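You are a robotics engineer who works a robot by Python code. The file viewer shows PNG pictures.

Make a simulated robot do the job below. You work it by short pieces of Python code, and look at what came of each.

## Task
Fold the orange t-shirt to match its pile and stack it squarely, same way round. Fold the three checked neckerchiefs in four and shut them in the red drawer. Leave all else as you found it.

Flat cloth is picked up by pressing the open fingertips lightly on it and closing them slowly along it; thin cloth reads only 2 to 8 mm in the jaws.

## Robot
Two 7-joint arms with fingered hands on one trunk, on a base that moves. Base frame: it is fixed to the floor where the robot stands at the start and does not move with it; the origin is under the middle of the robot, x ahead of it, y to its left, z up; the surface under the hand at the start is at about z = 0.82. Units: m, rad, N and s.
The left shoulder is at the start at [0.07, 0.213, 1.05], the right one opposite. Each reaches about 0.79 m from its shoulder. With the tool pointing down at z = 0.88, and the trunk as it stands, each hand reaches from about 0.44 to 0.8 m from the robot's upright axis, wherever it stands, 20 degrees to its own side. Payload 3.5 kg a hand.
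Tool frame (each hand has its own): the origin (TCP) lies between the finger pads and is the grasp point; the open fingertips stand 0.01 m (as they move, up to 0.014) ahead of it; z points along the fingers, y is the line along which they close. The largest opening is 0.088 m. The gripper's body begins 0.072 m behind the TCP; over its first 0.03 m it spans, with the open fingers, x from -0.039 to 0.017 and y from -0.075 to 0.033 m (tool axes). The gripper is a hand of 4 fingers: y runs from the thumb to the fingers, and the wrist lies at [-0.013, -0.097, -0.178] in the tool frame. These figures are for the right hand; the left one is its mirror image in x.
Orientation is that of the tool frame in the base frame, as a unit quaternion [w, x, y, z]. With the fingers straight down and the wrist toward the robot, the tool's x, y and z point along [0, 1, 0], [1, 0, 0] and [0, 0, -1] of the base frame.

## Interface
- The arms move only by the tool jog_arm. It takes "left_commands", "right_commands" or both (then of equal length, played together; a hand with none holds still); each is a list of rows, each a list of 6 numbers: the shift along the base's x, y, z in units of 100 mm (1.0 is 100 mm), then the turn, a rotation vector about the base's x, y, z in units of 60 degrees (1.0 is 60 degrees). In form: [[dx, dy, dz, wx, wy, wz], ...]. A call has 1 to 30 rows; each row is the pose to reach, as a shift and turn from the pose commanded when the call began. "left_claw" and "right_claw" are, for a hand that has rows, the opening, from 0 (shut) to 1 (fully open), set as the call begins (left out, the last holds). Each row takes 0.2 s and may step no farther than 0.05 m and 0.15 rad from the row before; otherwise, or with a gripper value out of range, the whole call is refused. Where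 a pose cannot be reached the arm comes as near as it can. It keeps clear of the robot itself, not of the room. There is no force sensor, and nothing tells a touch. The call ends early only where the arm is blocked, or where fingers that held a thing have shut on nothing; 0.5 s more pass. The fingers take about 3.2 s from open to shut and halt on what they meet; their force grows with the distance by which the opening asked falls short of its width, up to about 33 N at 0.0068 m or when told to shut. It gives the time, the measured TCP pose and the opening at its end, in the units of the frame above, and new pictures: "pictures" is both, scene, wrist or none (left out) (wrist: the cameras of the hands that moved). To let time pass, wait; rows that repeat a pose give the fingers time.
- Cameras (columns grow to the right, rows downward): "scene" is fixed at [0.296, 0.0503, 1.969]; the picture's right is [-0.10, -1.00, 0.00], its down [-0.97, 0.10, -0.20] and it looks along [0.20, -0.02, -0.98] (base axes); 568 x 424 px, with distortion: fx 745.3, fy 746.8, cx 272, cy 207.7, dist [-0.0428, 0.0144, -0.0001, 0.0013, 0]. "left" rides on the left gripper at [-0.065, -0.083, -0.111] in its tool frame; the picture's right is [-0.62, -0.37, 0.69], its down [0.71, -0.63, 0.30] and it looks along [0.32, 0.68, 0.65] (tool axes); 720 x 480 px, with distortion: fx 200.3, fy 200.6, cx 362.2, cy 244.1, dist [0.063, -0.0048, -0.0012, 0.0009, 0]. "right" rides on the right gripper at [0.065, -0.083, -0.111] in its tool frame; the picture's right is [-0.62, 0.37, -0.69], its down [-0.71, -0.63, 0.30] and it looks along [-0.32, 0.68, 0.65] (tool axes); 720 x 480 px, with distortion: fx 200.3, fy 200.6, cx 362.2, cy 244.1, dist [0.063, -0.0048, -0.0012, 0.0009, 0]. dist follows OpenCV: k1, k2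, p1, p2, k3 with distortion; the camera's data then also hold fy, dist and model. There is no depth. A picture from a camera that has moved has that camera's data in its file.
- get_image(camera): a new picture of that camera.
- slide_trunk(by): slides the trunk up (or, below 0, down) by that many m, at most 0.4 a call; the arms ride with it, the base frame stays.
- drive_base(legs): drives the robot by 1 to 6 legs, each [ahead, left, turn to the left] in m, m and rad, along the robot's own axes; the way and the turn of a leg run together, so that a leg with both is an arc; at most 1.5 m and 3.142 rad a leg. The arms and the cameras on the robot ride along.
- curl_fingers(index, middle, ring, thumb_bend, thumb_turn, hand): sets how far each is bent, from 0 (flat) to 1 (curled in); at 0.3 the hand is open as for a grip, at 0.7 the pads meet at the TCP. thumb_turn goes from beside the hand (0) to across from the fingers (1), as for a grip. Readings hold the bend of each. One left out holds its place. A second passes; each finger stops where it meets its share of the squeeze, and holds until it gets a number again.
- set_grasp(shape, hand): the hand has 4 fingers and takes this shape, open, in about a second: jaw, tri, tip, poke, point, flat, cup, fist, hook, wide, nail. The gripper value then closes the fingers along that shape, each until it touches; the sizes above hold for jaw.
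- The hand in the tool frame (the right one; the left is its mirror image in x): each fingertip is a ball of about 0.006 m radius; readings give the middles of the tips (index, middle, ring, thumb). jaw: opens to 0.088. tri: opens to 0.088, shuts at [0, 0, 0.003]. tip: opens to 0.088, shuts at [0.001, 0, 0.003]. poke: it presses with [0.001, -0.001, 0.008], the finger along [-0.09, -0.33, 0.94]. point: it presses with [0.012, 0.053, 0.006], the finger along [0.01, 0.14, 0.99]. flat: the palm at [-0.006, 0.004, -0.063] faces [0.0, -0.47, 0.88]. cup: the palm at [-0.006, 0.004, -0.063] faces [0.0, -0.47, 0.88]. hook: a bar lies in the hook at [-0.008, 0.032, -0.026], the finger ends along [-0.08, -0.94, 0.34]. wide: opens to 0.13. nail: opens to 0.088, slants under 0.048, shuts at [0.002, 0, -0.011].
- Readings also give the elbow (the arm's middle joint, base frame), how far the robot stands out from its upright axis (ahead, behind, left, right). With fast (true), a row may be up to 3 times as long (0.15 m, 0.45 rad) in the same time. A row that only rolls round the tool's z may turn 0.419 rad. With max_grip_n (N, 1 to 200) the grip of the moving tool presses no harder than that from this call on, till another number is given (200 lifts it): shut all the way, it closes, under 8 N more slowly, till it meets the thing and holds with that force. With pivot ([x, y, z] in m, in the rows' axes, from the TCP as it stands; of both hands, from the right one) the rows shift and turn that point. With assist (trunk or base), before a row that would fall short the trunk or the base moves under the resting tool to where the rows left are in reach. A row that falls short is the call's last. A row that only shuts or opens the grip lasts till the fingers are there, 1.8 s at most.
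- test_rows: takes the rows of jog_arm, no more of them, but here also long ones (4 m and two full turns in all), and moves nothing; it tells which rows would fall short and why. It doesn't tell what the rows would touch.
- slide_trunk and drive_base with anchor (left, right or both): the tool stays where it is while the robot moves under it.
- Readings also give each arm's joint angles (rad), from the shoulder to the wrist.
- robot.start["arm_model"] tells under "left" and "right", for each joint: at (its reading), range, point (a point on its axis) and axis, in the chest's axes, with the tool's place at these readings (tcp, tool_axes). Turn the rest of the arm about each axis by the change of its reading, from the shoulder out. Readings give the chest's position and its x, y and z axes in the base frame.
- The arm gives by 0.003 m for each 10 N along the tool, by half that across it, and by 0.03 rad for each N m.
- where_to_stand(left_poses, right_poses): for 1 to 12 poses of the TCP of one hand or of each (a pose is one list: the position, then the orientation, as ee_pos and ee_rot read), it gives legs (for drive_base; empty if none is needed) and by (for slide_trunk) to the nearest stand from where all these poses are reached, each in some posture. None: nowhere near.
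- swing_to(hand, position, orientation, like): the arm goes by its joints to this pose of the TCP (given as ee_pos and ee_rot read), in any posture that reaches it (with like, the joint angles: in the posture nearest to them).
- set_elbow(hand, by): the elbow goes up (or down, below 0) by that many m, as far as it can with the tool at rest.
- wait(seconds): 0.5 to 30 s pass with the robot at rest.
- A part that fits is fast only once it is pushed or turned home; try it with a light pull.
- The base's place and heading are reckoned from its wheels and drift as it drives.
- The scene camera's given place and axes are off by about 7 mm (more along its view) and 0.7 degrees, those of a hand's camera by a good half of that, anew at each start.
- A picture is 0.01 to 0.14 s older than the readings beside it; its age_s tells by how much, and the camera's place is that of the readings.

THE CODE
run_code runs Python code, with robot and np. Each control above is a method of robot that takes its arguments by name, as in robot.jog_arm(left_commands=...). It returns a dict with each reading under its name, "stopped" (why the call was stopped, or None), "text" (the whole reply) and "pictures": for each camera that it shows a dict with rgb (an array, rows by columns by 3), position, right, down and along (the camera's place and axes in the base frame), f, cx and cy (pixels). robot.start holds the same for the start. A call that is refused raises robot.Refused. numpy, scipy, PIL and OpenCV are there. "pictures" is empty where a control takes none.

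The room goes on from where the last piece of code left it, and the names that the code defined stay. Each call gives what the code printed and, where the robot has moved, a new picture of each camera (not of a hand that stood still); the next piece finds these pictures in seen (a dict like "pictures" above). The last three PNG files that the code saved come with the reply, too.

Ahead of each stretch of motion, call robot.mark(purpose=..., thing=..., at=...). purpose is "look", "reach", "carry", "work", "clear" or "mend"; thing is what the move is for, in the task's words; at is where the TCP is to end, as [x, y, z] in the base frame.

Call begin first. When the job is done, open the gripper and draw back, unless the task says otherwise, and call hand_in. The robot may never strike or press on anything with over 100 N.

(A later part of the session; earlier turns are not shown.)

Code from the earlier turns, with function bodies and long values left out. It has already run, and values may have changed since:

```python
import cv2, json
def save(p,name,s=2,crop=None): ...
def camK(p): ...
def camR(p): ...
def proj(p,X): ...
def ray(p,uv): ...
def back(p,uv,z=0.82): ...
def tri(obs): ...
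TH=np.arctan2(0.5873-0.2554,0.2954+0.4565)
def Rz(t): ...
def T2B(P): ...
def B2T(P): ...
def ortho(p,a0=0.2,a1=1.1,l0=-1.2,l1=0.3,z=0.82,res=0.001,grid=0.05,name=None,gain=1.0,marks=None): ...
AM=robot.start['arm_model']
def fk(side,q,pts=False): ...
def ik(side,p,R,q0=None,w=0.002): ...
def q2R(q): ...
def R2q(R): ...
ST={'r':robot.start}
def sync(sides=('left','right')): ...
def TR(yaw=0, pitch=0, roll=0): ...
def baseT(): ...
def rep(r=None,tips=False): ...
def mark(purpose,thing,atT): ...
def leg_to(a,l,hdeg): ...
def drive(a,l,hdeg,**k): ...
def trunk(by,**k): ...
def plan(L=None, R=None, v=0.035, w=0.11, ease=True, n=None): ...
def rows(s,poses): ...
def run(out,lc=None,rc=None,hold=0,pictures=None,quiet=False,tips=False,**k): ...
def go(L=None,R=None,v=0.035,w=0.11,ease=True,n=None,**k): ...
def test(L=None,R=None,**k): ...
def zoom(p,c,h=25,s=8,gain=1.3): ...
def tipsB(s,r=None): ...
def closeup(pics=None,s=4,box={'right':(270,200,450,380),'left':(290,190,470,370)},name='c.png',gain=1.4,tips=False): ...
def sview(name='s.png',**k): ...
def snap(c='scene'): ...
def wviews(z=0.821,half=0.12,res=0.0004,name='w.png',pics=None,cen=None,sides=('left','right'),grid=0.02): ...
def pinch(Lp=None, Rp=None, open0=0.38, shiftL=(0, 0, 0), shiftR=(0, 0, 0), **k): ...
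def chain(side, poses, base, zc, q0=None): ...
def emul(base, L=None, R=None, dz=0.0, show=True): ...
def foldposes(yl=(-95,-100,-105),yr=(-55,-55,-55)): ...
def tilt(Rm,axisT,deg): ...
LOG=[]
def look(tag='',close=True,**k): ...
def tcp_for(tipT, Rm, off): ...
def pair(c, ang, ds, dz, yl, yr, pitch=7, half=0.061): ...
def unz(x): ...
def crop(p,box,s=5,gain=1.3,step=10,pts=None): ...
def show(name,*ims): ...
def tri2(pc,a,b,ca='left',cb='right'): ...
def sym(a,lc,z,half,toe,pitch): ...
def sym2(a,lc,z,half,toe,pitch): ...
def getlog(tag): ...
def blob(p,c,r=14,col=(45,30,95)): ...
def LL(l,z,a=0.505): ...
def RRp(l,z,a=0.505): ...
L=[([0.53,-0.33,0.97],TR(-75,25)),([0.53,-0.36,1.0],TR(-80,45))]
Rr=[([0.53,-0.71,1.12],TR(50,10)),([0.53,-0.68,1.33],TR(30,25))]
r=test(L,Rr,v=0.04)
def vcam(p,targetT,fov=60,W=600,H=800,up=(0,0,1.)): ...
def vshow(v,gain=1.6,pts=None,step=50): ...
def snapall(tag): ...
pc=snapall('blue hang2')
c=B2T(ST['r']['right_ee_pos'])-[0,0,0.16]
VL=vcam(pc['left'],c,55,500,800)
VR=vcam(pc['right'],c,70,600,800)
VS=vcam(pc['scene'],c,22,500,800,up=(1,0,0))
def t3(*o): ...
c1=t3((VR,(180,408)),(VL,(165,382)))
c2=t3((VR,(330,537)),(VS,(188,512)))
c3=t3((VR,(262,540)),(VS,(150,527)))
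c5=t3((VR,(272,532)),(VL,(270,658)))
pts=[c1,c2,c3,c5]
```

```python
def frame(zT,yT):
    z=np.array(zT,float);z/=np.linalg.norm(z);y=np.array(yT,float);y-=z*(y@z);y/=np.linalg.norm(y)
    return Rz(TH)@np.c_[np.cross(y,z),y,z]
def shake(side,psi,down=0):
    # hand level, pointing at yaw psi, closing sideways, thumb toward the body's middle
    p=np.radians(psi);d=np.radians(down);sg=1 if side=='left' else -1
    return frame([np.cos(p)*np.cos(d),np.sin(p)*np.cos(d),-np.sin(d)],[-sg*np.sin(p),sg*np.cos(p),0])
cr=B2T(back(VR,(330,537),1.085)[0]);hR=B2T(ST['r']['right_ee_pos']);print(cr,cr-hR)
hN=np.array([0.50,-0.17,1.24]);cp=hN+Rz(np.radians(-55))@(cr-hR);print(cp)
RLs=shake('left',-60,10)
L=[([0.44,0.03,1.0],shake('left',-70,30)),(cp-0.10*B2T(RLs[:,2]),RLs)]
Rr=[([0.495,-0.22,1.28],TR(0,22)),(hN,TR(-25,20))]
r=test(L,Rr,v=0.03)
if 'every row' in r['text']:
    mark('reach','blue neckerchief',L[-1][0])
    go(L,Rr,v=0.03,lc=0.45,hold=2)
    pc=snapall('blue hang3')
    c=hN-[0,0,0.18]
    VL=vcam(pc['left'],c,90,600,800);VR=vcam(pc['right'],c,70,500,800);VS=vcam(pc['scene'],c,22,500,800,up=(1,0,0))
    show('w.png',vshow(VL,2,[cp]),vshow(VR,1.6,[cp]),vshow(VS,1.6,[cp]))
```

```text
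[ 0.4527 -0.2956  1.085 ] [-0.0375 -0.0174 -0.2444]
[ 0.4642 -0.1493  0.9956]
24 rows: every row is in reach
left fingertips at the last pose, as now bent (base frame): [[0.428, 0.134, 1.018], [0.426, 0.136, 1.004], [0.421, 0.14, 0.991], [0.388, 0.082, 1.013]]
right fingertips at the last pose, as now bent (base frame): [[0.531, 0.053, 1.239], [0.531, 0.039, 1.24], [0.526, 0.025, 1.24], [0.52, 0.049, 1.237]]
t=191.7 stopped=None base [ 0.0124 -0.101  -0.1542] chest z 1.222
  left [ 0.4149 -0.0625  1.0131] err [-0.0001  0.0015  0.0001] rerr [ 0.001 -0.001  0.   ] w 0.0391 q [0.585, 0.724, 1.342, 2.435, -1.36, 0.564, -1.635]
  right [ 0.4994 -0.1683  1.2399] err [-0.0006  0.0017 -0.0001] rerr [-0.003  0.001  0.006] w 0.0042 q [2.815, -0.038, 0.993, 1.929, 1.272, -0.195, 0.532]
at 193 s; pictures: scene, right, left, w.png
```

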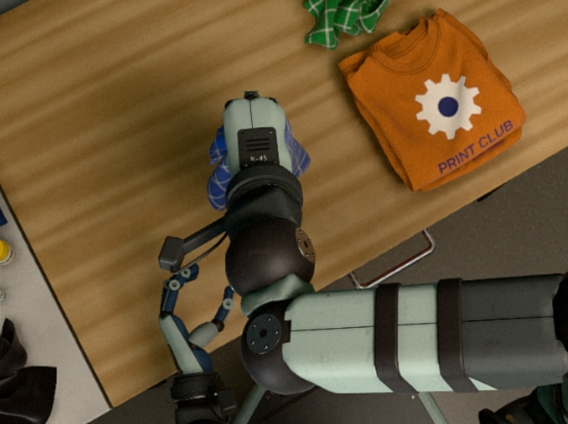

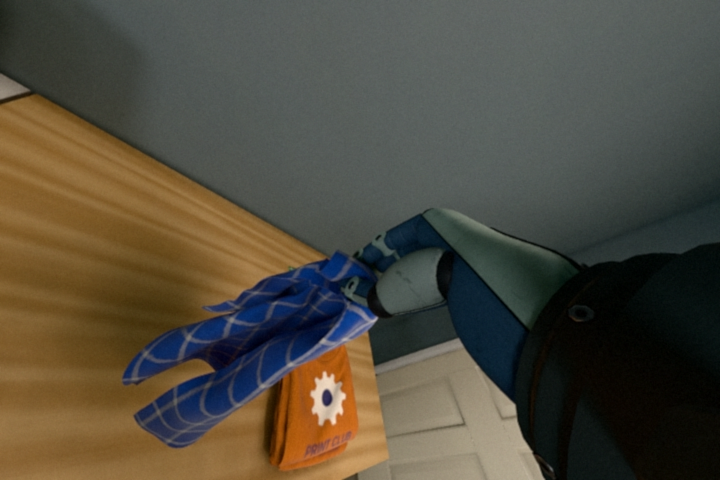

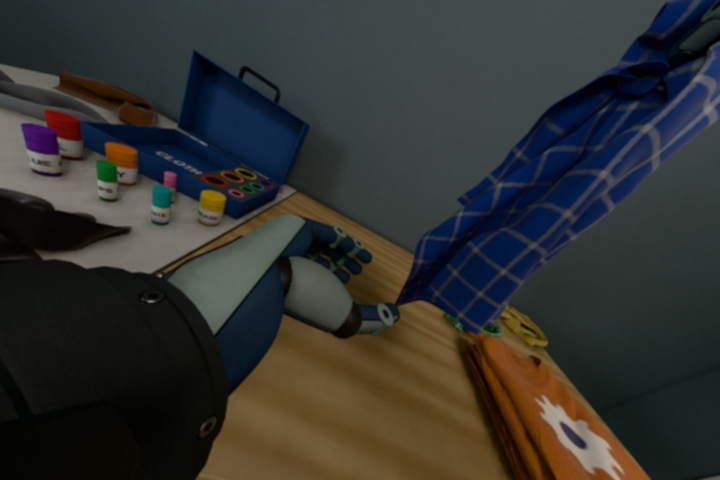

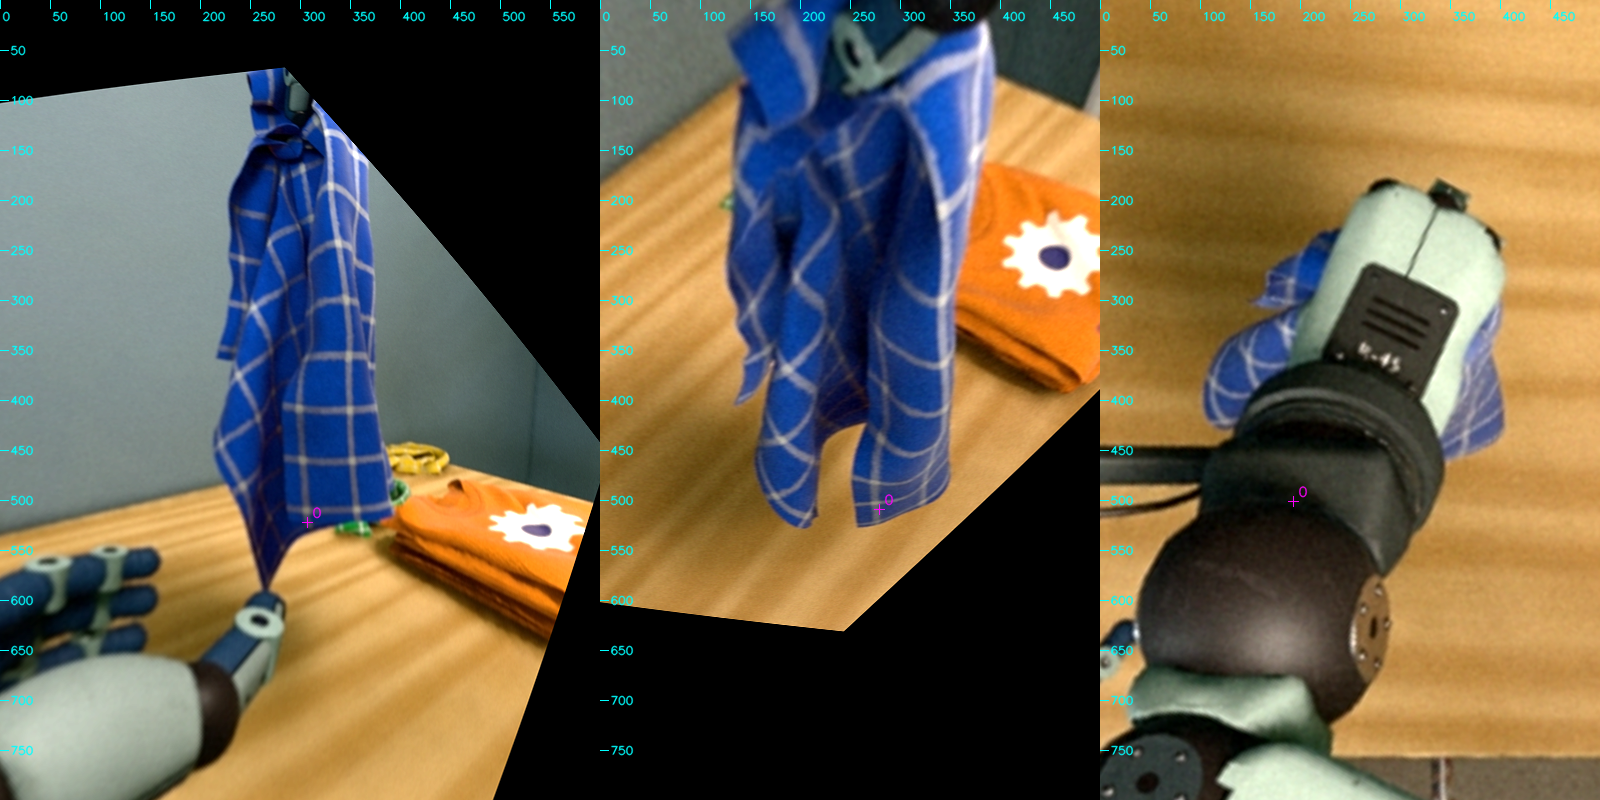

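```python
import inspect
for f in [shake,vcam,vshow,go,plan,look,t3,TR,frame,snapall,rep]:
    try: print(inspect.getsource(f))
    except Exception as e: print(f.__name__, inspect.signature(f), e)
print(t3((VL,(287,520)),(VR,(258,526))))
show('cur',vshow(VL),vshow(VR))
rep(True)
```

```text
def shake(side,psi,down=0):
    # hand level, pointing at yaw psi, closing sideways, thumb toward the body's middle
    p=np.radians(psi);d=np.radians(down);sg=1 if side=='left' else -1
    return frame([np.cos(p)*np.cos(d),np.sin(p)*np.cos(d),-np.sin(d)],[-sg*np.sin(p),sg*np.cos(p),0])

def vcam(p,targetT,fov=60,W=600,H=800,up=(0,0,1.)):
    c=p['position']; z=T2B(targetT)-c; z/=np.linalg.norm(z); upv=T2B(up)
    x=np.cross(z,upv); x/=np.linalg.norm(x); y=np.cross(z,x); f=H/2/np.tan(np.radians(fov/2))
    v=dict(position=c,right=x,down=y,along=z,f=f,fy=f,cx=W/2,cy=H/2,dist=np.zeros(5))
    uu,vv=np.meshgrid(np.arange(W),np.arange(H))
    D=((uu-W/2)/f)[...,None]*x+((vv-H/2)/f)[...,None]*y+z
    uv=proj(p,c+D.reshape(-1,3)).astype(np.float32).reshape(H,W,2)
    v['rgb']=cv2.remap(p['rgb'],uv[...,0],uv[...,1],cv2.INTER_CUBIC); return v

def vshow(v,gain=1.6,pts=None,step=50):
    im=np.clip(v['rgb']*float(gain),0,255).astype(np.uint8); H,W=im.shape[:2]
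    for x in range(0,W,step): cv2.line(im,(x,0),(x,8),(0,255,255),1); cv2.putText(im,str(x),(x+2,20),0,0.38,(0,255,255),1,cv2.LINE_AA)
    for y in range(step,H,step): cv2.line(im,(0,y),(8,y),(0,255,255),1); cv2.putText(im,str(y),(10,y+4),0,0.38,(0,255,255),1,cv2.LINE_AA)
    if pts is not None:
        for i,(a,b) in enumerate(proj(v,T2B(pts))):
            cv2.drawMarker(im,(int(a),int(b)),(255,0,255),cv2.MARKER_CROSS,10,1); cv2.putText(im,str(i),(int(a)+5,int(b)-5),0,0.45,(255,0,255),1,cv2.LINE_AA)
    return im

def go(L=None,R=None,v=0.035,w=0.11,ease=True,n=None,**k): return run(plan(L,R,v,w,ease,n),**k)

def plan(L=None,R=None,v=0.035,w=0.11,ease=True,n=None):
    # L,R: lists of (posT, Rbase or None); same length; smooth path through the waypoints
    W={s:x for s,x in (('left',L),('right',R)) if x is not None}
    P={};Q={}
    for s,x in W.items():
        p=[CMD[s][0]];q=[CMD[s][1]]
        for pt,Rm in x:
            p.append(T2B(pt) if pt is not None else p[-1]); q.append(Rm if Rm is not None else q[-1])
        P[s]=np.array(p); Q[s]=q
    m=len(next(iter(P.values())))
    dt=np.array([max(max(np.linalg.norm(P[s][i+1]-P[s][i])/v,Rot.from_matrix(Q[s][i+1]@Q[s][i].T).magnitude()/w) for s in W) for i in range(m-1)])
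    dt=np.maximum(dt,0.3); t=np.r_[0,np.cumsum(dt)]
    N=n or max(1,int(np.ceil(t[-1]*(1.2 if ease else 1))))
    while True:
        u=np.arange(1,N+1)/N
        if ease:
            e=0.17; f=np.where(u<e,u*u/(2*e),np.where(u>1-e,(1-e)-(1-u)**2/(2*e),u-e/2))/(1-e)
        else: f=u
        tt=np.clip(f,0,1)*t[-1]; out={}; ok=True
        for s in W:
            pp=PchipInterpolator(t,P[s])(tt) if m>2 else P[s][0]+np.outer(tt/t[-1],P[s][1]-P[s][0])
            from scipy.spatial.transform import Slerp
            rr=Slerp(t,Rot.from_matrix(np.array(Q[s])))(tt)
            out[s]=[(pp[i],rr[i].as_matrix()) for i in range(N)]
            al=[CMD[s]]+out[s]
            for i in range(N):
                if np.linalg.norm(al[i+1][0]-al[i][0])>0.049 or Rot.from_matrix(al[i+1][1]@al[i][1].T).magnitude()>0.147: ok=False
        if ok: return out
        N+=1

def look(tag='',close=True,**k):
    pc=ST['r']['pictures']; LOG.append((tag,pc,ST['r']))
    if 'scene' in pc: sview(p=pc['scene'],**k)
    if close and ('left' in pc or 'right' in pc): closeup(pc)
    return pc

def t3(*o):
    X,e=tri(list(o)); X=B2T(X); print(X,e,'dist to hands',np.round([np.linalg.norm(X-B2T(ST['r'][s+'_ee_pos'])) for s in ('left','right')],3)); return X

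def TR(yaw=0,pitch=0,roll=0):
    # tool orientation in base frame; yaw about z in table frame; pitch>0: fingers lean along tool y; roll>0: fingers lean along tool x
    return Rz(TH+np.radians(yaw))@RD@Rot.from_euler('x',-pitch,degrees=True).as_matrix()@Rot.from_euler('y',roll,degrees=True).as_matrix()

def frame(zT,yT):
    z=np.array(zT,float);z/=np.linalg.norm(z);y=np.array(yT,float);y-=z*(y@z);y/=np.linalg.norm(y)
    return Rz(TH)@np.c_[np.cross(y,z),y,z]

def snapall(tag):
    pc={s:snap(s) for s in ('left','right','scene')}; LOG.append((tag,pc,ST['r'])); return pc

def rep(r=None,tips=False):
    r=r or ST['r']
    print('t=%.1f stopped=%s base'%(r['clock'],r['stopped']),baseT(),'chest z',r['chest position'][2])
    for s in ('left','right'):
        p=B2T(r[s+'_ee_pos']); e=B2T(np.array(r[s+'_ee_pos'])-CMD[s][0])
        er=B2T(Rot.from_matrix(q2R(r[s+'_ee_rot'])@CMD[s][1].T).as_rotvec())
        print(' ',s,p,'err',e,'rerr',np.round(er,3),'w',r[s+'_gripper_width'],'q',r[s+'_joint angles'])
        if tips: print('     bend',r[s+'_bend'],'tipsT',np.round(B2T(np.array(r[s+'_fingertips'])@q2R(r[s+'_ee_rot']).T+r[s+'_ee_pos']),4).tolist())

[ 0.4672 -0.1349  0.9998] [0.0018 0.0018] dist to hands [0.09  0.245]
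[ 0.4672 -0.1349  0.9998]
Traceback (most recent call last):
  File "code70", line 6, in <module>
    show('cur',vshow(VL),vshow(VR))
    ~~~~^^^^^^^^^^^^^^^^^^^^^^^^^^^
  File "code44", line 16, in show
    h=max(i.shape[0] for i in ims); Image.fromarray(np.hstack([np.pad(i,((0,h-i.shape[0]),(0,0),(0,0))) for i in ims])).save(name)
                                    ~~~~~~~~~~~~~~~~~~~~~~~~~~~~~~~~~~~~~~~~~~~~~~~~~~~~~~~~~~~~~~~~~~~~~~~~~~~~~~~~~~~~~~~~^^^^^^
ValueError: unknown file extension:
at 193 s; pictures: none, as the robot has not moved
```

```python
show('cur.png',vshow(VL),vshow(VR))
rep(tips=True)
pc=LOG[-1][1]
show('raw.png',pc['left']['rgb'],pc['right']['rgb'])
show('sc.png',cv2.resize(pc['scene']['rgb'],None,fx=2,fy=2,interpolation=cv2.INTER_CUBIC))
print(B2T(pc['left']['position']),B2T(pc['right']['position']),B2T(pc['scene']['position']))
```

```text
t=191.7 stopped=None base [ 0.0124 -0.101  -0.1542] chest z 1.222
  left [ 0.4149 -0.0625  1.0131] err [-0.0001  0.0015  0.0001] rerr [ 0.001 -0.001  0.   ] w 0.0391 q [0.585, 0.724, 1.342, 2.435, -1.36, 0.564, -1.635]
     bend [0.52, 0.52, 0.52, 0.51, 1.0] tipsT [[0.4394, -0.0537, 1.0169], [0.4372, -0.0502, 1.0038], [0.4357, -0.0458, 0.9911], [0.3923, -0.0777, 1.0123]]
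  right [ 0.4994 -0.1683  1.2399] err [-0.0006  0.0017 -0.0001] rerr [-0.003  0.001  0.006] w 0.0042 q [2.815, -0.038, 0.993, 1.929, 1.272, -0.195, 0.532]
     bend [0.7, 0.7, 0.71, 0.68, 1.0] tipsT [[0.5077, -0.1658, 1.2389], [0.501, -0.1782, 1.2394], [0.4912, -0.1901, 1.2394], [0.4961, -0.1657, 1.2367]]
[ 0.2939 -0.0189  1.0961] [ 0.4208 -0.06    1.3171] [ 0.2911 -0.0735  1.969 ]
at 193 s; pictures: cur.png, raw.png, sc.png
```

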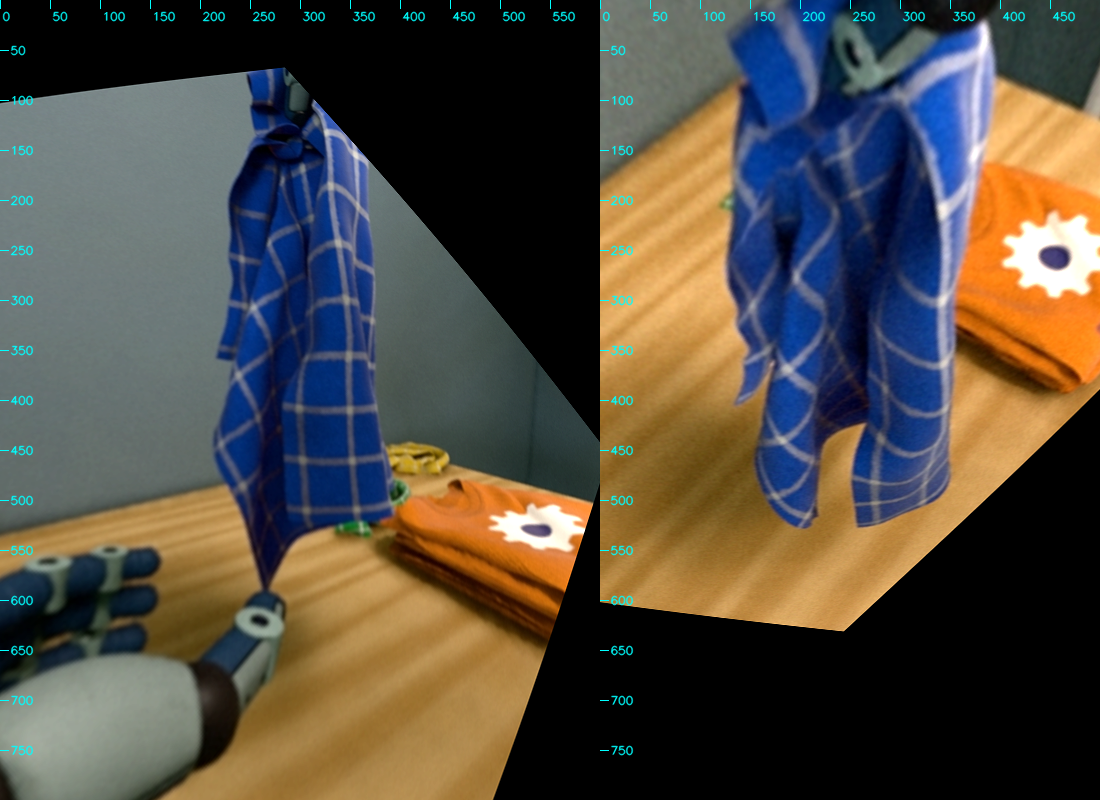

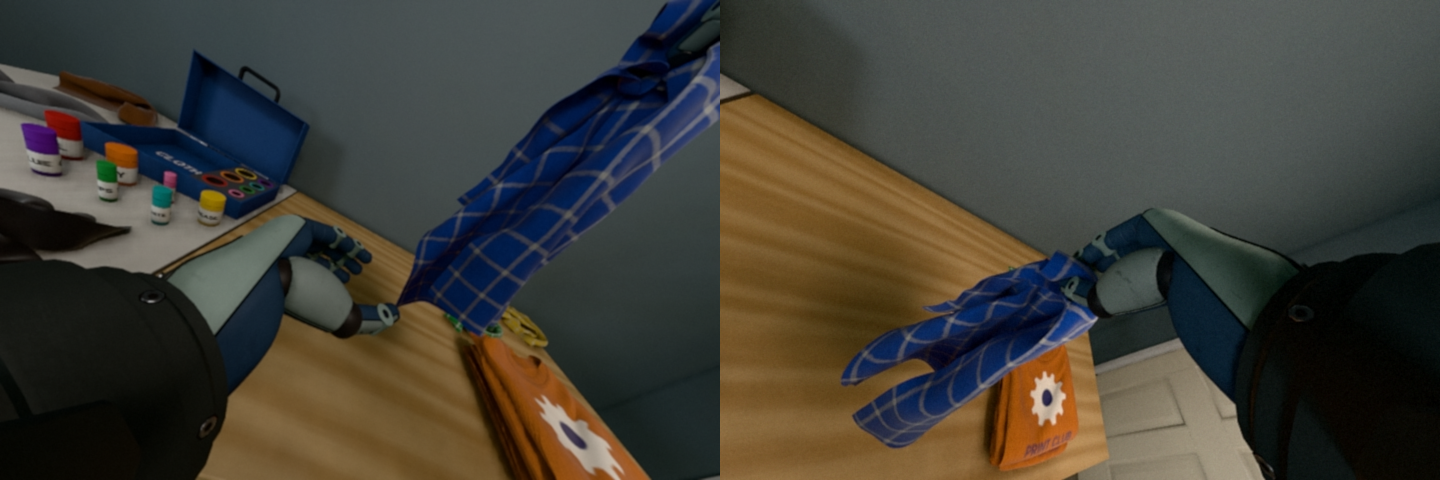

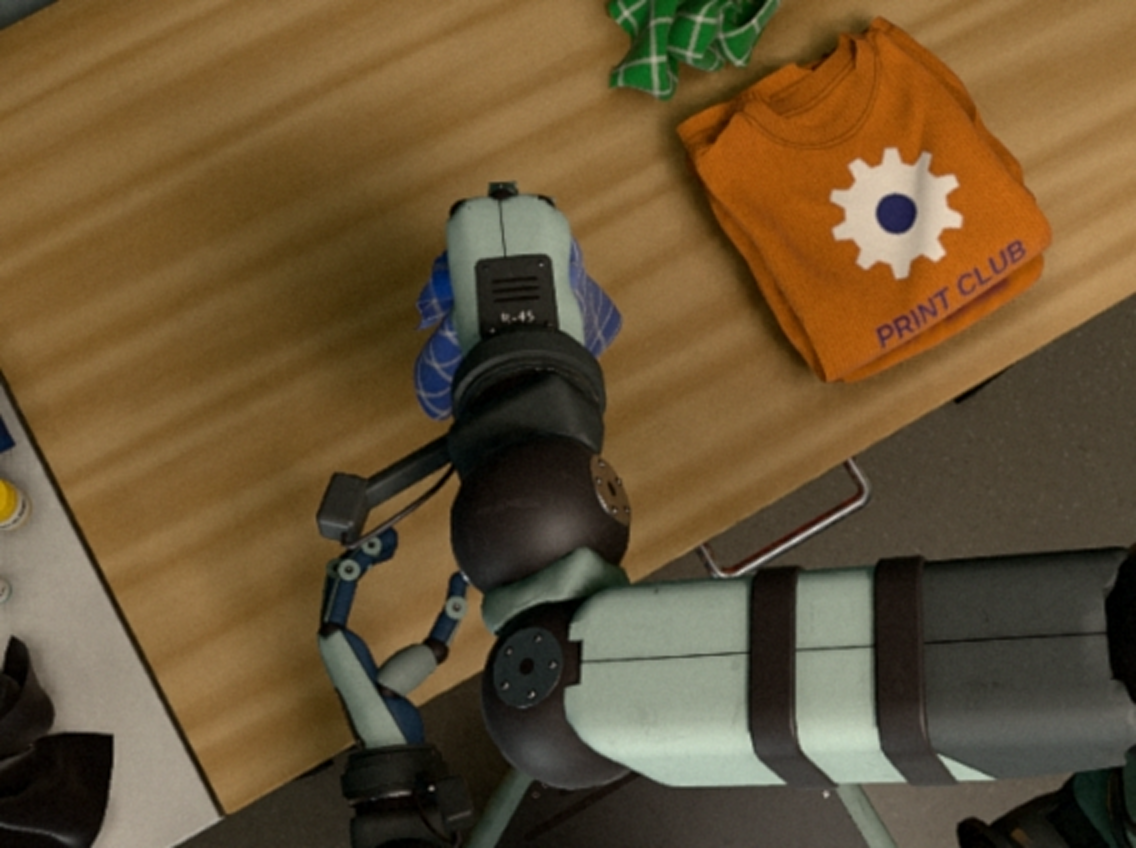

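```python
pc=LOG[-1][1]
VL2=vcam(pc['left'],(0.47,-0.14,1.02),fov=45,W=700,H=700); VR2=vcam(pc['right'],(0.47,-0.14,1.02),fov=28,W=700,H=700)
show('cur.png',vshow(VL2,pts=np.array([[0.4672,-0.1349,0.9998]])),vshow(VR2,pts=np.array([[0.4672,-0.1349,0.9998]])))
```

```text
at 193 s; pictures: cur.png
```

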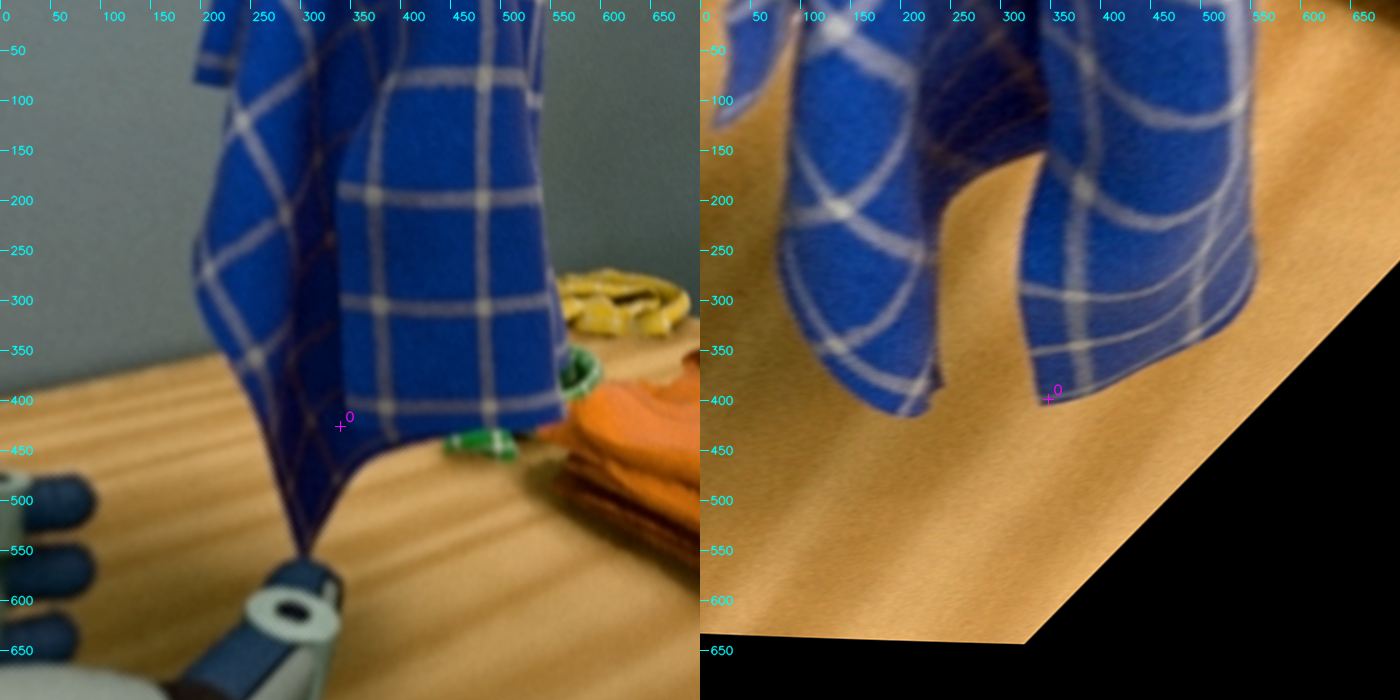

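```python
for nm,a,b in [('corner',(347,443),(338,405)),('c11',(386,407),(385,393)),('c12',(381,303),(380,345)),('c13',(375,197),(378,297)),('c21',(489,408),(492,340)),('c22',(486,309),(497,295)),('c23',(483,200),(508,243)),
   ('fold1',(208,270),(140,208)),('fold2',(255,357),(134,347)),('fold0',(242,122),(133,28)),('low',(303,558),(242,385))]:
    print(nm,end=' '); t3((VL2,a),(VR2,b))
```

```text
corner [ 0.4686 -0.1356  0.9939] [0.002 0.002] dist to hands [0.093 0.25 ]
c11 [ 0.4587 -0.1409  1.0068] [0.0023 0.0023] dist to hands [0.09  0.238]
c12 [ 0.4618 -0.1419  1.0345] [0.0018 0.0018] dist to hands [0.095 0.21 ]
c13 [ 0.4636 -0.1418  1.0615] [0.0011 0.0011] dist to hands [0.105 0.184]
c21 [ 0.4443 -0.1648  1.0058] [0.0019 0.0019] dist to hands [0.107 0.24 ]
c22 [ 0.4466 -0.1648  1.0328] [0.0014 0.0014] dist to hands [0.109 0.214]
c23 [ 0.4481 -0.1644  1.0608] [0.0004 0.0004] dist to hands [0.117 0.186]
fold1 [ 0.5269 -0.1338  1.0323] [0.007 0.007] dist to hands [0.134 0.212]
fold2 [ 0.5114 -0.1245  1.0082] [0.0076 0.0076] dist to hands [0.115 0.236]
fold0 [ 0.5338 -0.1518  1.0759] [0.0074 0.0074] dist to hands [0.161 0.168]
low [ 0.5031 -0.1403  0.9365] [0.0029 0.0029] dist to hands [0.14  0.305]
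at 193 s; pictures: none, as the robot has not moved
```

```python
mark('reach','blue neckerchief corner',(0.43,-0.122,1.012))
L=[((0.430,-0.122,1.012),shake('left',-62,10))]; R=[((0.50,-0.17,1.24),TR(15,20))]
r=test(L,R); print(r['text'][:300])
if 'every row' in r['text']:
    go(L,R,w=0.08,lc=0.33,hold=2,pictures='both',tips=True)
    pc=ST['r']['pictures']; LOG.append(('blue hang4',pc,ST['r']))
    VL2=vcam(pc['left'],(0.455,-0.16,1.02),fov=50,W=700,H=700); VR2=vcam(pc['right'],(0.455,-0.16,1.02),fov=32,W=700,H=700)
    show('cur.png',vshow(VL2),vshow(VR2))
```

```text
8 rows: every row is in reach
left fingertips at the last pose, as now bent (base frame): [[0.462, 0.081, 1.017], [0.458, 0.082, 1.003], [0.455, 0.086, 0.99], [0.427, 0.041, 1.012]]
right fingertips at the last pose, as now bent (base frame): [[0.527, 0.056, 1.239], [0.534, 0.044, 1.24], [0.541, 0.031, 1.24], [0.521, 0.046, 1.237]]
every row is in reach
left fingertips at the last pose, as now bent (base frame): [[0.462, 0.081, 1.017], [0.458, 0.082, 1.003], [0.455, 0.086, 0.99], [0.427, 0.041, 1.012]]
right fingertips at the last pose, as now bent (base frame): [[0.527, 0.056, 1.239], [0.534, 0.044, 1.24], [0.541, 0.031, 1.24
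t=197.8 stopped=None base [ 0.0124 -0.101  -0.1542] chest z 1.2219
  left [ 0.4297 -0.1199  1.0118] err [-0.0003  0.0021 -0.0002] rerr [-0.004  0.     0.007] w 0.0279 q [0.511, 0.529, 1.511, 2.302, -1.248, 0.648, -1.676]
     bend [0.57, 0.57, 0.56, 0.58, 1.0] tipsT [[0.4504, -0.1135, 1.016], [0.4476, -0.1122, 1.0029], [0.4463, -0.1063, 0.9895], [0.4127, -0.1321, 1.0111]]
  right [ 0.499  -0.1684  1.2403] err [-0.001   0.0016  0.0003] rerr [-0.003 -0.     0.003] w 0.0029 q [2.698, 0.532, 1.089, 2.168, 0.942, 0.117, -0.164]
     bend [0.7, 0.71, 0.71, 0.69, 1.0] tipsT [[0.5038, -0.1612, 1.2393], [0.5066, -0.175, 1.2398], [0.5062, -0.1903, 1.2401], [0.4948, -0.1685, 1.2371]]
at 199 s; pictures: scene, right, left, cur.png
```

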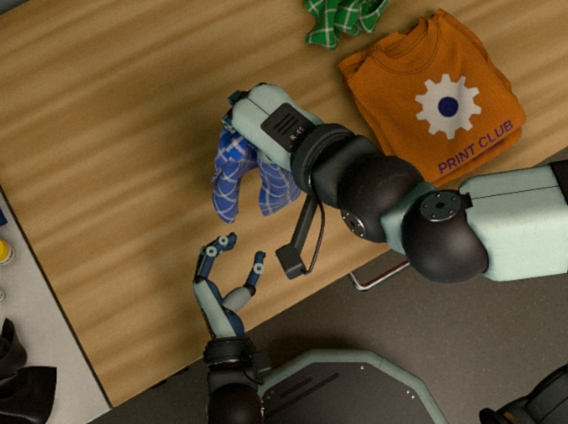

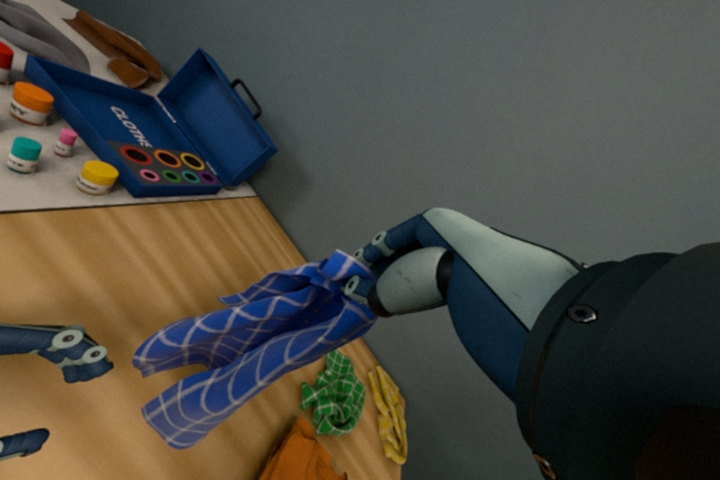

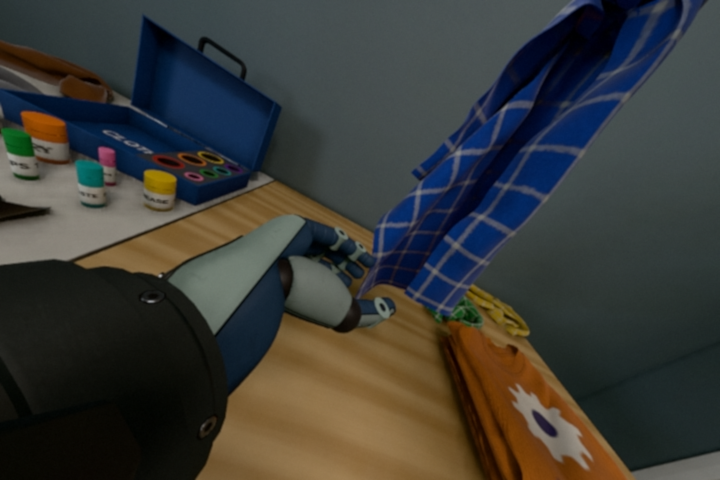

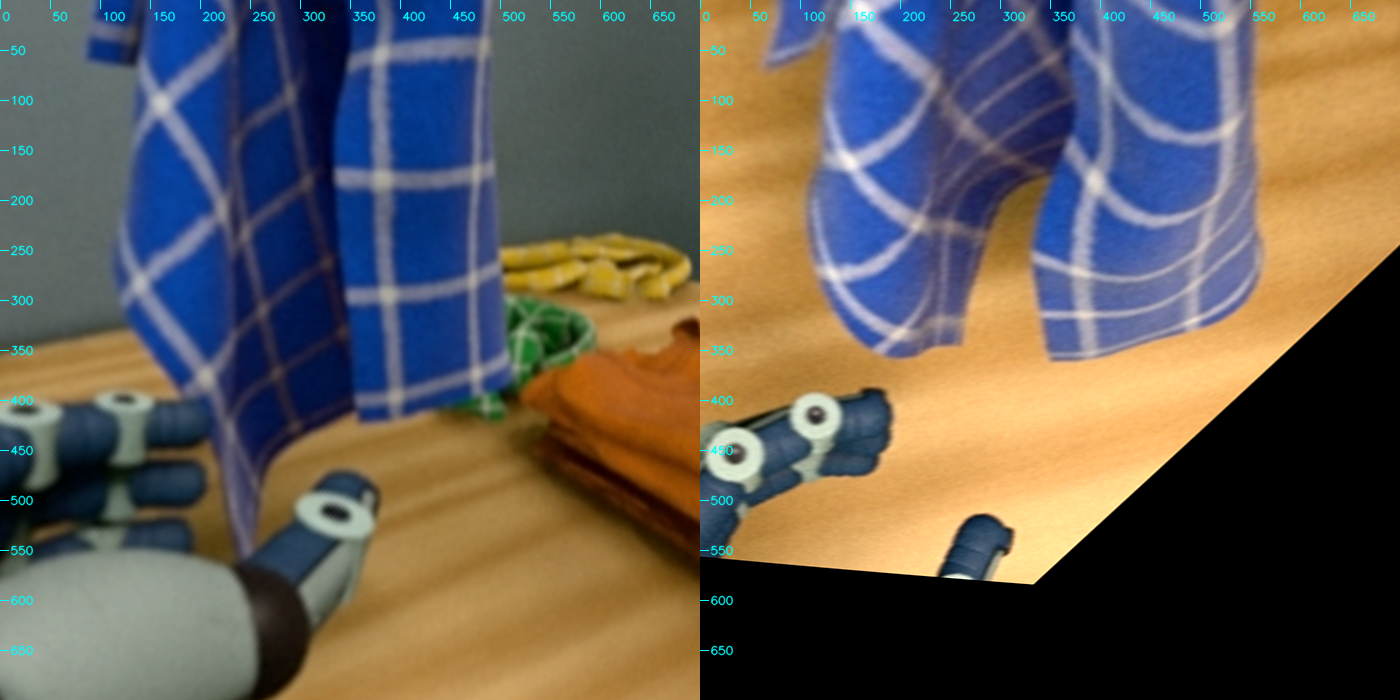

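```python
for nm,a,b in [('corner',(360,423),(350,363)),('c11',(394,398),(392,355)),('c12',(388,296),(387,314)),('c13',(383,180),(386,272)),('c21',(482,375),(494,322)),('c22',(478,277),(500,285)),
   ('fold1',(138,283),(150,160)),('fold2',(205,382),(132,272)),('low',(247,560),(263,343)),('idx',(190,422),(173,405)),('thumb',(345,497),(288,535))]:
    print(nm,end=' '); t3((VL2,a),(VR2,b))
VS2=vcam(pc['scene'],(0.455,-0.14,1.0),fov=12,W=700,H=700,up=(1,0,0))
show('cur.png',vshow(VS2,pts=np.array([[0.4504, -0.1135, 1.016],[0.4127, -0.1321, 1.0111],[0.455,-0.165,0.995]])))
```

```text
corner [ 0.4567 -0.1621  0.9982] [0.0017 0.0017] dist to hands [0.052 0.246]
c11 [ 0.4548 -0.1724  1.0035] [0.0008 0.0008] dist to hands [0.059 0.241]
c12 [ 0.4575 -0.1713  1.0314] [0.0011 0.0011] dist to hands [0.062 0.213]
c13 [ 0.4583 -0.1701  1.0602] [0.0008 0.0008] dist to hands [0.075 0.185]
c21 [ 0.456  -0.2023  1.0025] [0.0016 0.0016] dist to hands [0.087 0.244]
c22 [ 0.4571 -0.2002  1.0315] [0.0009 0.0009] dist to hands [0.087 0.215]
fold1 [ 0.517  -0.1246  1.0257] [0.0014 0.0014] dist to hands [0.089 0.22 ]
fold2 [ 0.4888 -0.1214  1.0091] [0.0122 0.0122] dist to hands [0.059 0.236]
low [ 0.4873 -0.1409  0.9407] [0.0009 0.0009] dist to hands [0.094 0.301]
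idx [ 0.454  -0.1152  1.0134] [0.0025 0.0025] dist to hands [0.025 0.237]
thumb [ 0.4147 -0.1335  1.0104] [0.0011 0.0011] dist to hands [0.02  0.247]
at 199 s; pictures: cur.png
```

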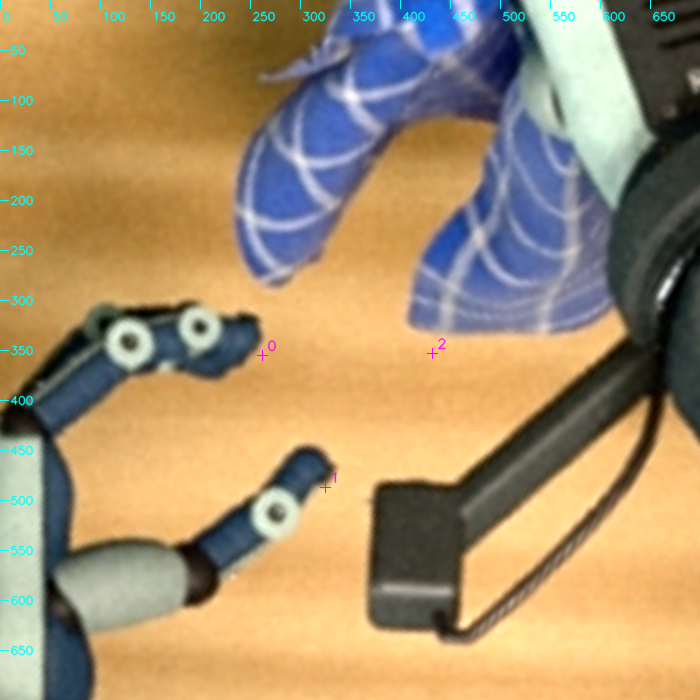

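```python
mark('reach','blue neckerchief corner',(0.454,-0.179,1.013))
L=[((0.454,-0.180,1.013),shake('left',-74,10))]
r=test(L,None)
if 'every row' in r['text']:
    go(L,None,v=0.02,quiet=True)
    go([(None,None)],None,n=1,lc=0.0,hold=3,max_grip_n=12,pictures='wrist',tips=True)
    pc=snapall('blue L grip')
    VL2=vcam(pc['left'],(0.455,-0.175,1.02),fov=50,W=700,H=700); VR2=vcam(pc['right'],(0.455,-0.175,1.02),fov=32,W=700,H=700)
    show('cur.png',vshow(VL2),vshow(VR2))
```

```text
3 rows: every row is in reach
left fingertips at the last pose, as now bent (base frame): [[0.505, 0.03, 1.018], [0.504, 0.032, 1.004], [0.501, 0.037, 0.991], [0.473, 0.004, 1.013]]
t=202.4 stopped=None base [ 0.0124 -0.101  -0.1542] chest z 1.2219
  left [ 0.4541 -0.1783  1.0134] err [0.0001 0.0017 0.0004] rerr [ 0.    -0.002  0.004] w 0.0 q [0.764, 0.536, 1.485, 2.14, -0.808, 0.702, -1.183]
     bend [0.66, 0.71, 0.72, 0.32, 1.0] tipsT [[0.4615, -0.1809, 1.0133], [0.457, -0.1791, 1.0041], [0.4523, -0.1761, 0.9906], [0.4536, -0.1824, 1.0125]]
  right [ 0.4991 -0.1682  1.2398] err [-0.0009  0.0018 -0.0002] rerr [-0.003 -0.     0.003] w 0.0029 q [2.698, 0.531, 1.091, 2.168, 0.942, 0.117, -0.162]
     bend [0.7, 0.71, 0.71, 0.69, 1.0] tipsT [[0.5039, -0.161, 1.2388], [0.5067, -0.1747, 1.2393], [0.5063, -0.19, 1.2396], [0.4949, -0.1683, 1.2366]]
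at 204 s; pictures: scene, left, cur.png
```

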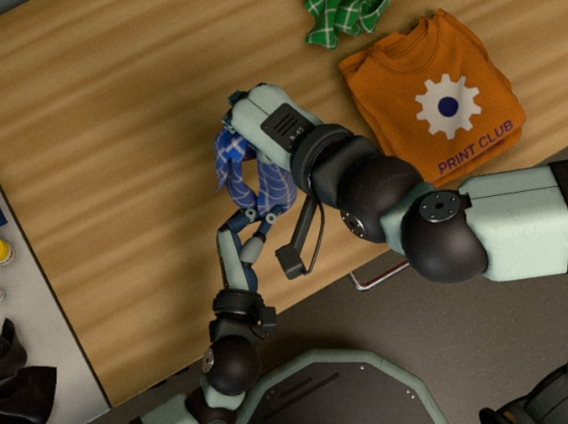

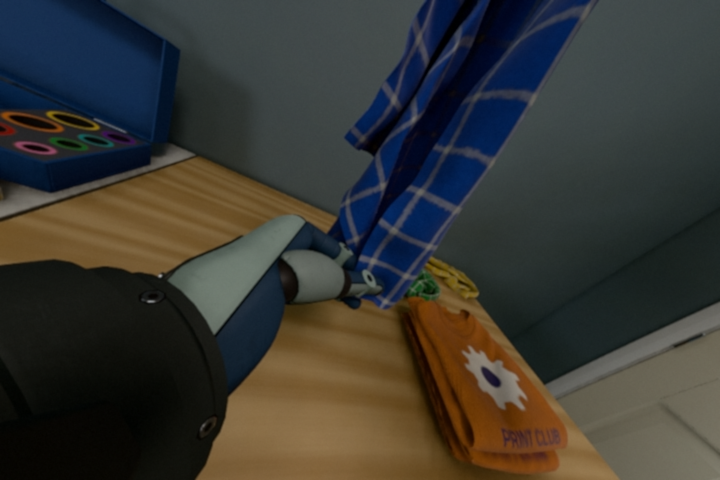

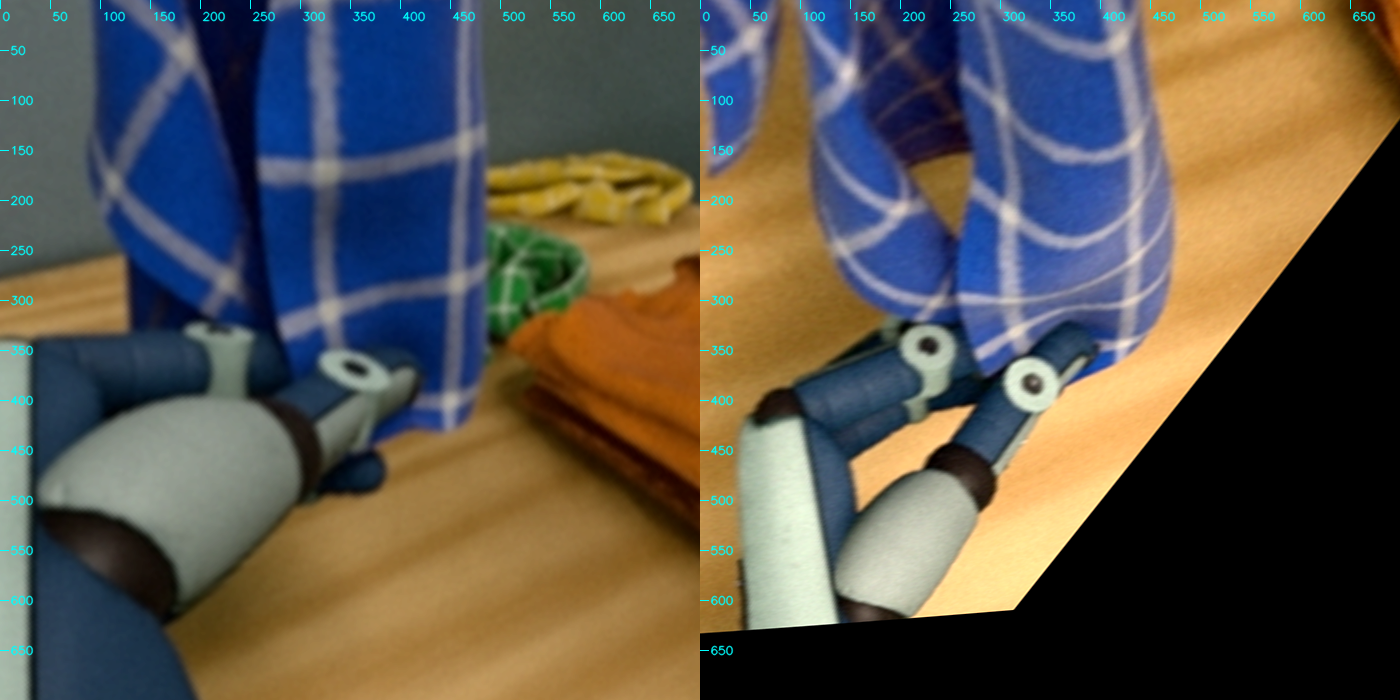

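```python
mark('work','blue neckerchief',(0.47,-0.02,1.15))
L=[((0.462,-0.085,1.05),frame([0.45,-0.6,-0.62],[0.85,0.4,0.3])),((0.47,-0.02,1.15),TR(-10,20))]
R=[((0.485,-0.215,1.205),TR(12,20)),((0.47,-0.235,1.15),TR(10,20))]
P=plan(L,R)
print(np.round([np.linalg.norm(a[0]-b[0]) for a,b in zip(P['left'],P['right'])],3))
r=test(L,R)
if 'every row' in r['text']:
    run(P,hold=1,pictures='both',tips=True)
    pc=ST['r']['pictures']; LOG.append(('blue spread',pc,ST['r']))
    VL2=vcam(pc['left'],(0.47,-0.13,1.03),fov=80,W=700,H=700); VR2=vcam(pc['right'],(0.47,-0.13,1.03),fov=80,W=700,H=700)
    show('cur.png',vshow(VL2),vshow(VR2))
```

```text
[0.23  0.225 0.218 0.212 0.208 0.206 0.204 0.203 0.202 0.202 0.203 0.205 0.207 0.21  0.213 0.214 0.215]
17 rows: left hand would fall short: row 8, 9, 10, 11, 12, 13, 14, 15, 16, 17 (row 8: joint 5, 7 at its end (1 is at the shoulder); short by 0.012 m and 0.087 rad; another posture of the arm reaches the last pose; with assist the robot looks for a place from which the rows are in reach)
left fingertips at the last pose, as now bent (base frame): [[0.444, 0.174, 1.149], [0.438, 0.182, 1.148], [0.431, 0.195, 1.149], [0.436, 0.173, 1.147]]
right fingertips at the last pose, as now bent (base frame): [[0.526, -0.016, 1.149], [0.533, -0.028, 1.15], [0.537, -0.042, 1.149], [0.519, -0.025, 1.147]]
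at 204 s; pictures: scene
```

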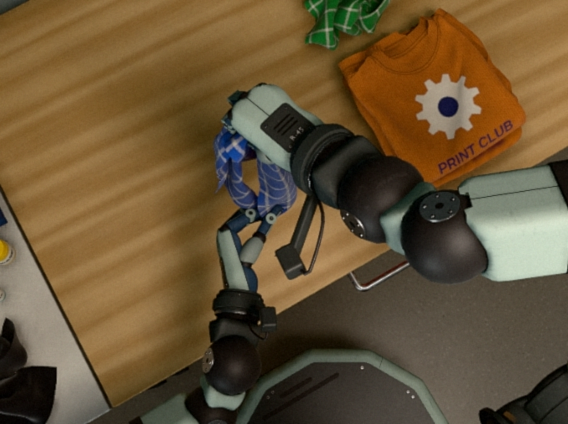

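```python
am=robot.start['arm_model']['left']
print([ (j['range']) for j in am['joints']] if 'joints' in am else am)
print(B2T(ST['r']['left_elbow']),B2T(ST['r']['right_elbow']))
```

```text
{'at': [2.64505, 0.77615, 0.70372, 1.9895, 0.94771, -0.0651, -0.46845], 'range': [[-1.15192, 2.96706], [-0.40143, 2.56563], [-2.56563, 2.56563], [0.03491, 2.51327], [-1.46608, 1.46608], [-2.00713, 2.00713], [-3.00197, 3.00197]], 'point': [[0.067, 0.1451, 0.0004], [0.067, 0.2126, 0.0004], [0.0969, 0.2746, 0.0561], [0.1924, 0.4059, 0.187], [0.3607, 0.2623, 0.1551], [0.4077, 0.2645, 0.1001], [0.4409, 0.2645, 0.0563]], 'axis': [[0.0, -1.0, -0.0003], [-0.8806, -0.0001, 0.4738], [-0.3381, -0.7003, -0.6287], [0.3168, 0.5443, -0.7767], [0.6693, 0.452, 0.5897], [0.3609, -0.8915, 0.2737], [-0.6046, -0.0002, 0.7965]], 'slides': [False, False, False, False, False, False, False], 'tcp': [0.5052, 0.2519, -0.0773], 'tool_axes': [[-0.0014, 1.0, -0.0009], [1.0, 0.0015, 0.0035], [0.0035, -0.0009, -1.0]]}
[0.271  0.24   1.0259] [ 0.214  -0.4388  1.4579]
at 204 s; pictures: none, as the robot has not moved
```

```python
def chest():
    r=ST['r']; ks=[k for k in r if 'chest' in k]; return ks
print(chest()); 
def toC(pT,Rb):
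    r=ST['r']; Rc=np.c_[r['chest x axis'],r['chest y axis'],r['chest z axis']] if 'chest x axis' in r else None
    return Rc.T@(T2B(pT)-np.array(r['chest position'])),Rc.T@Rb
print({k:ST['r'][k] for k in chest()})
```

```text
['chest position', 'chest axes']
{'chest position': [0.0585, -0.0817, 1.2219], 'chest axes': [[0.9147, 0.4042, -0.0025], [-0.4042, 0.9147, 0.0001], [0.0023, 0.0009, 1.0]]}
at 204 s; pictures: none, as the robot has not moved
```

```python
def toC(pT,Rb):
    r=ST['r']; Rc=np.array(r['chest axes']).T
    return Rc.T@(T2B(pT)-np.array(r['chest position'])),Rc.T@Rb
def postures(side,pT,Rb,n=40,seed=0):
    p,Rm=toC(pT,Rb); lo,hi=np.array(AM[side]['range']).T; rng=np.random.default_rng(seed); out=[]
    r=ST['r']; Rc=np.array(r['chest axes']).T
    for i in range(n):
        q,e=ik(side,p,Rm,rng.uniform(lo,hi),w=1e-4)
        if e<0.002:
            J=fk(side,q,True)[2]; out.append((B2T(Rc@J[3]+r['chest position']),q))
    out.sort(key=lambda x:x[0][2]); return out
for nm,p,Rm in [('now',(0.454,-0.18,1.013),shake('left',-74,10)),('mid',(0.462,-0.085,1.05),frame([0.45,-0.6,-0.62],[0.85,0.4,0.3])),('end',(0.47,-0.02,1.15),TR(-10,20)),('end2',(0.47,-0.02,1.15),TR(-20,35,-35))]:
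    o=postures('left',p,Rm); print(nm,len(o))
    for e,q in o[::max(1,len(o)//6)]: print('   ',np.round(e,2),np.round(q,2))
```

```text
now 23
    [0.13 0.18 0.94] [ 0.09  0.29  2.32  2.15 -0.18  0.61 -1.49]
    [0.19 0.22 0.96] [ 0.32  0.44  2.02  2.14 -0.42  0.63 -1.36]
    [0.25 0.24 1.01] [ 0.65  0.53  1.63  2.13 -0.7   0.68 -1.21]
    [0.26 0.24 1.02] [ 0.72  0.53  1.55  2.13 -0.75  0.69 -1.18]
    [0.31 0.23 1.06] [ 0.99  0.5   1.22  2.12 -0.96  0.75 -1.06]
    [0.33 0.22 1.09] [ 1.14  0.45  1.03  2.11 -1.09  0.79 -0.99]
    [0.36 0.01 1.26] [ 1.81 -0.29  0.66  2.07  1.45  1.65  2.31]
    [ 0.35 -0.01  1.29] [ 1.92 -0.38  0.56  2.1   1.09  1.6   2.15]
mid 21
    [0.16 0.08 0.94] [ 0.19 -0.06  2.26  2.43 -1.45  1.06  2.93]
    [0.29 0.26 1.06] [ 0.82  0.59  2.15  2.44  0.97  1.46 -0.29]
    [0.3  0.27 1.08] [ 0.93  0.65  2.    2.44  0.8   1.46 -0.33]
    [0.32 0.29 1.14] [ 1.24  0.72  1.58  2.44  0.37  1.45 -0.43]
    [0.34 0.27 1.22] [ 1.62  0.65  1.07  2.45 -0.17  1.45 -0.56]
    [0.35 0.24 1.27] [ 1.81  0.51  0.77  2.44 -0.55  1.45 -0.65]
    [0.36 0.17 1.31] [ 1.98  0.23  0.44  2.44 -1.08  1.47 -0.77]
end 16
    [0.3  0.24 1.38] [2.22 0.54 1.46 2.4  1.45 0.44 0.16]
    [0.3  0.24 1.38] [2.22 0.54 1.46 2.4  1.45 0.44 0.16]
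    [0.3  0.24 1.38] [2.22 0.54 1.46 2.4  1.45 0.44 0.16]
    [0.29 0.24 1.41] [2.34 0.52 1.33 2.41 1.32 0.43 0.17]
    [0.24 0.21 1.45] [2.6  0.41 1.01 2.41 1.01 0.41 0.19]
    [0.2  0.16 1.49] [2.83 0.23 0.73 2.42 0.67 0.39 0.21]
    [0.17 0.13 1.51] [2.93 0.11 0.6  2.42 0.48 0.38 0.23]
    [0.17 0.12 1.51] [2.95 0.08 0.57 2.42 0.44 0.38 0.24]
end2 18
    [0.21 0.37 1.14] [ 0.79  1.11  2.55  2.37  0.58  0.28 -1.07]
    [0.2  0.38 1.17] [ 0.97  1.2   2.3   2.37  0.45  0.27 -1.05]
    [0.2  0.39 1.22] [ 1.49  1.27  1.66  2.38  0.23  0.26 -1.02]
    [0.2  0.38 1.26] [-1.13  1.91 -2.1   2.38  0.03  0.26 -1.  ]
    [0.21 0.35 1.35] [ 2.5   0.97  0.35  2.37 -0.38  0.27 -0.94]
    [0.25 0.26 1.42] [ 2.59  0.52 -0.06  2.36 -0.93  0.3  -0.88]
at 204 s; pictures: none, as the robot has not moved
```

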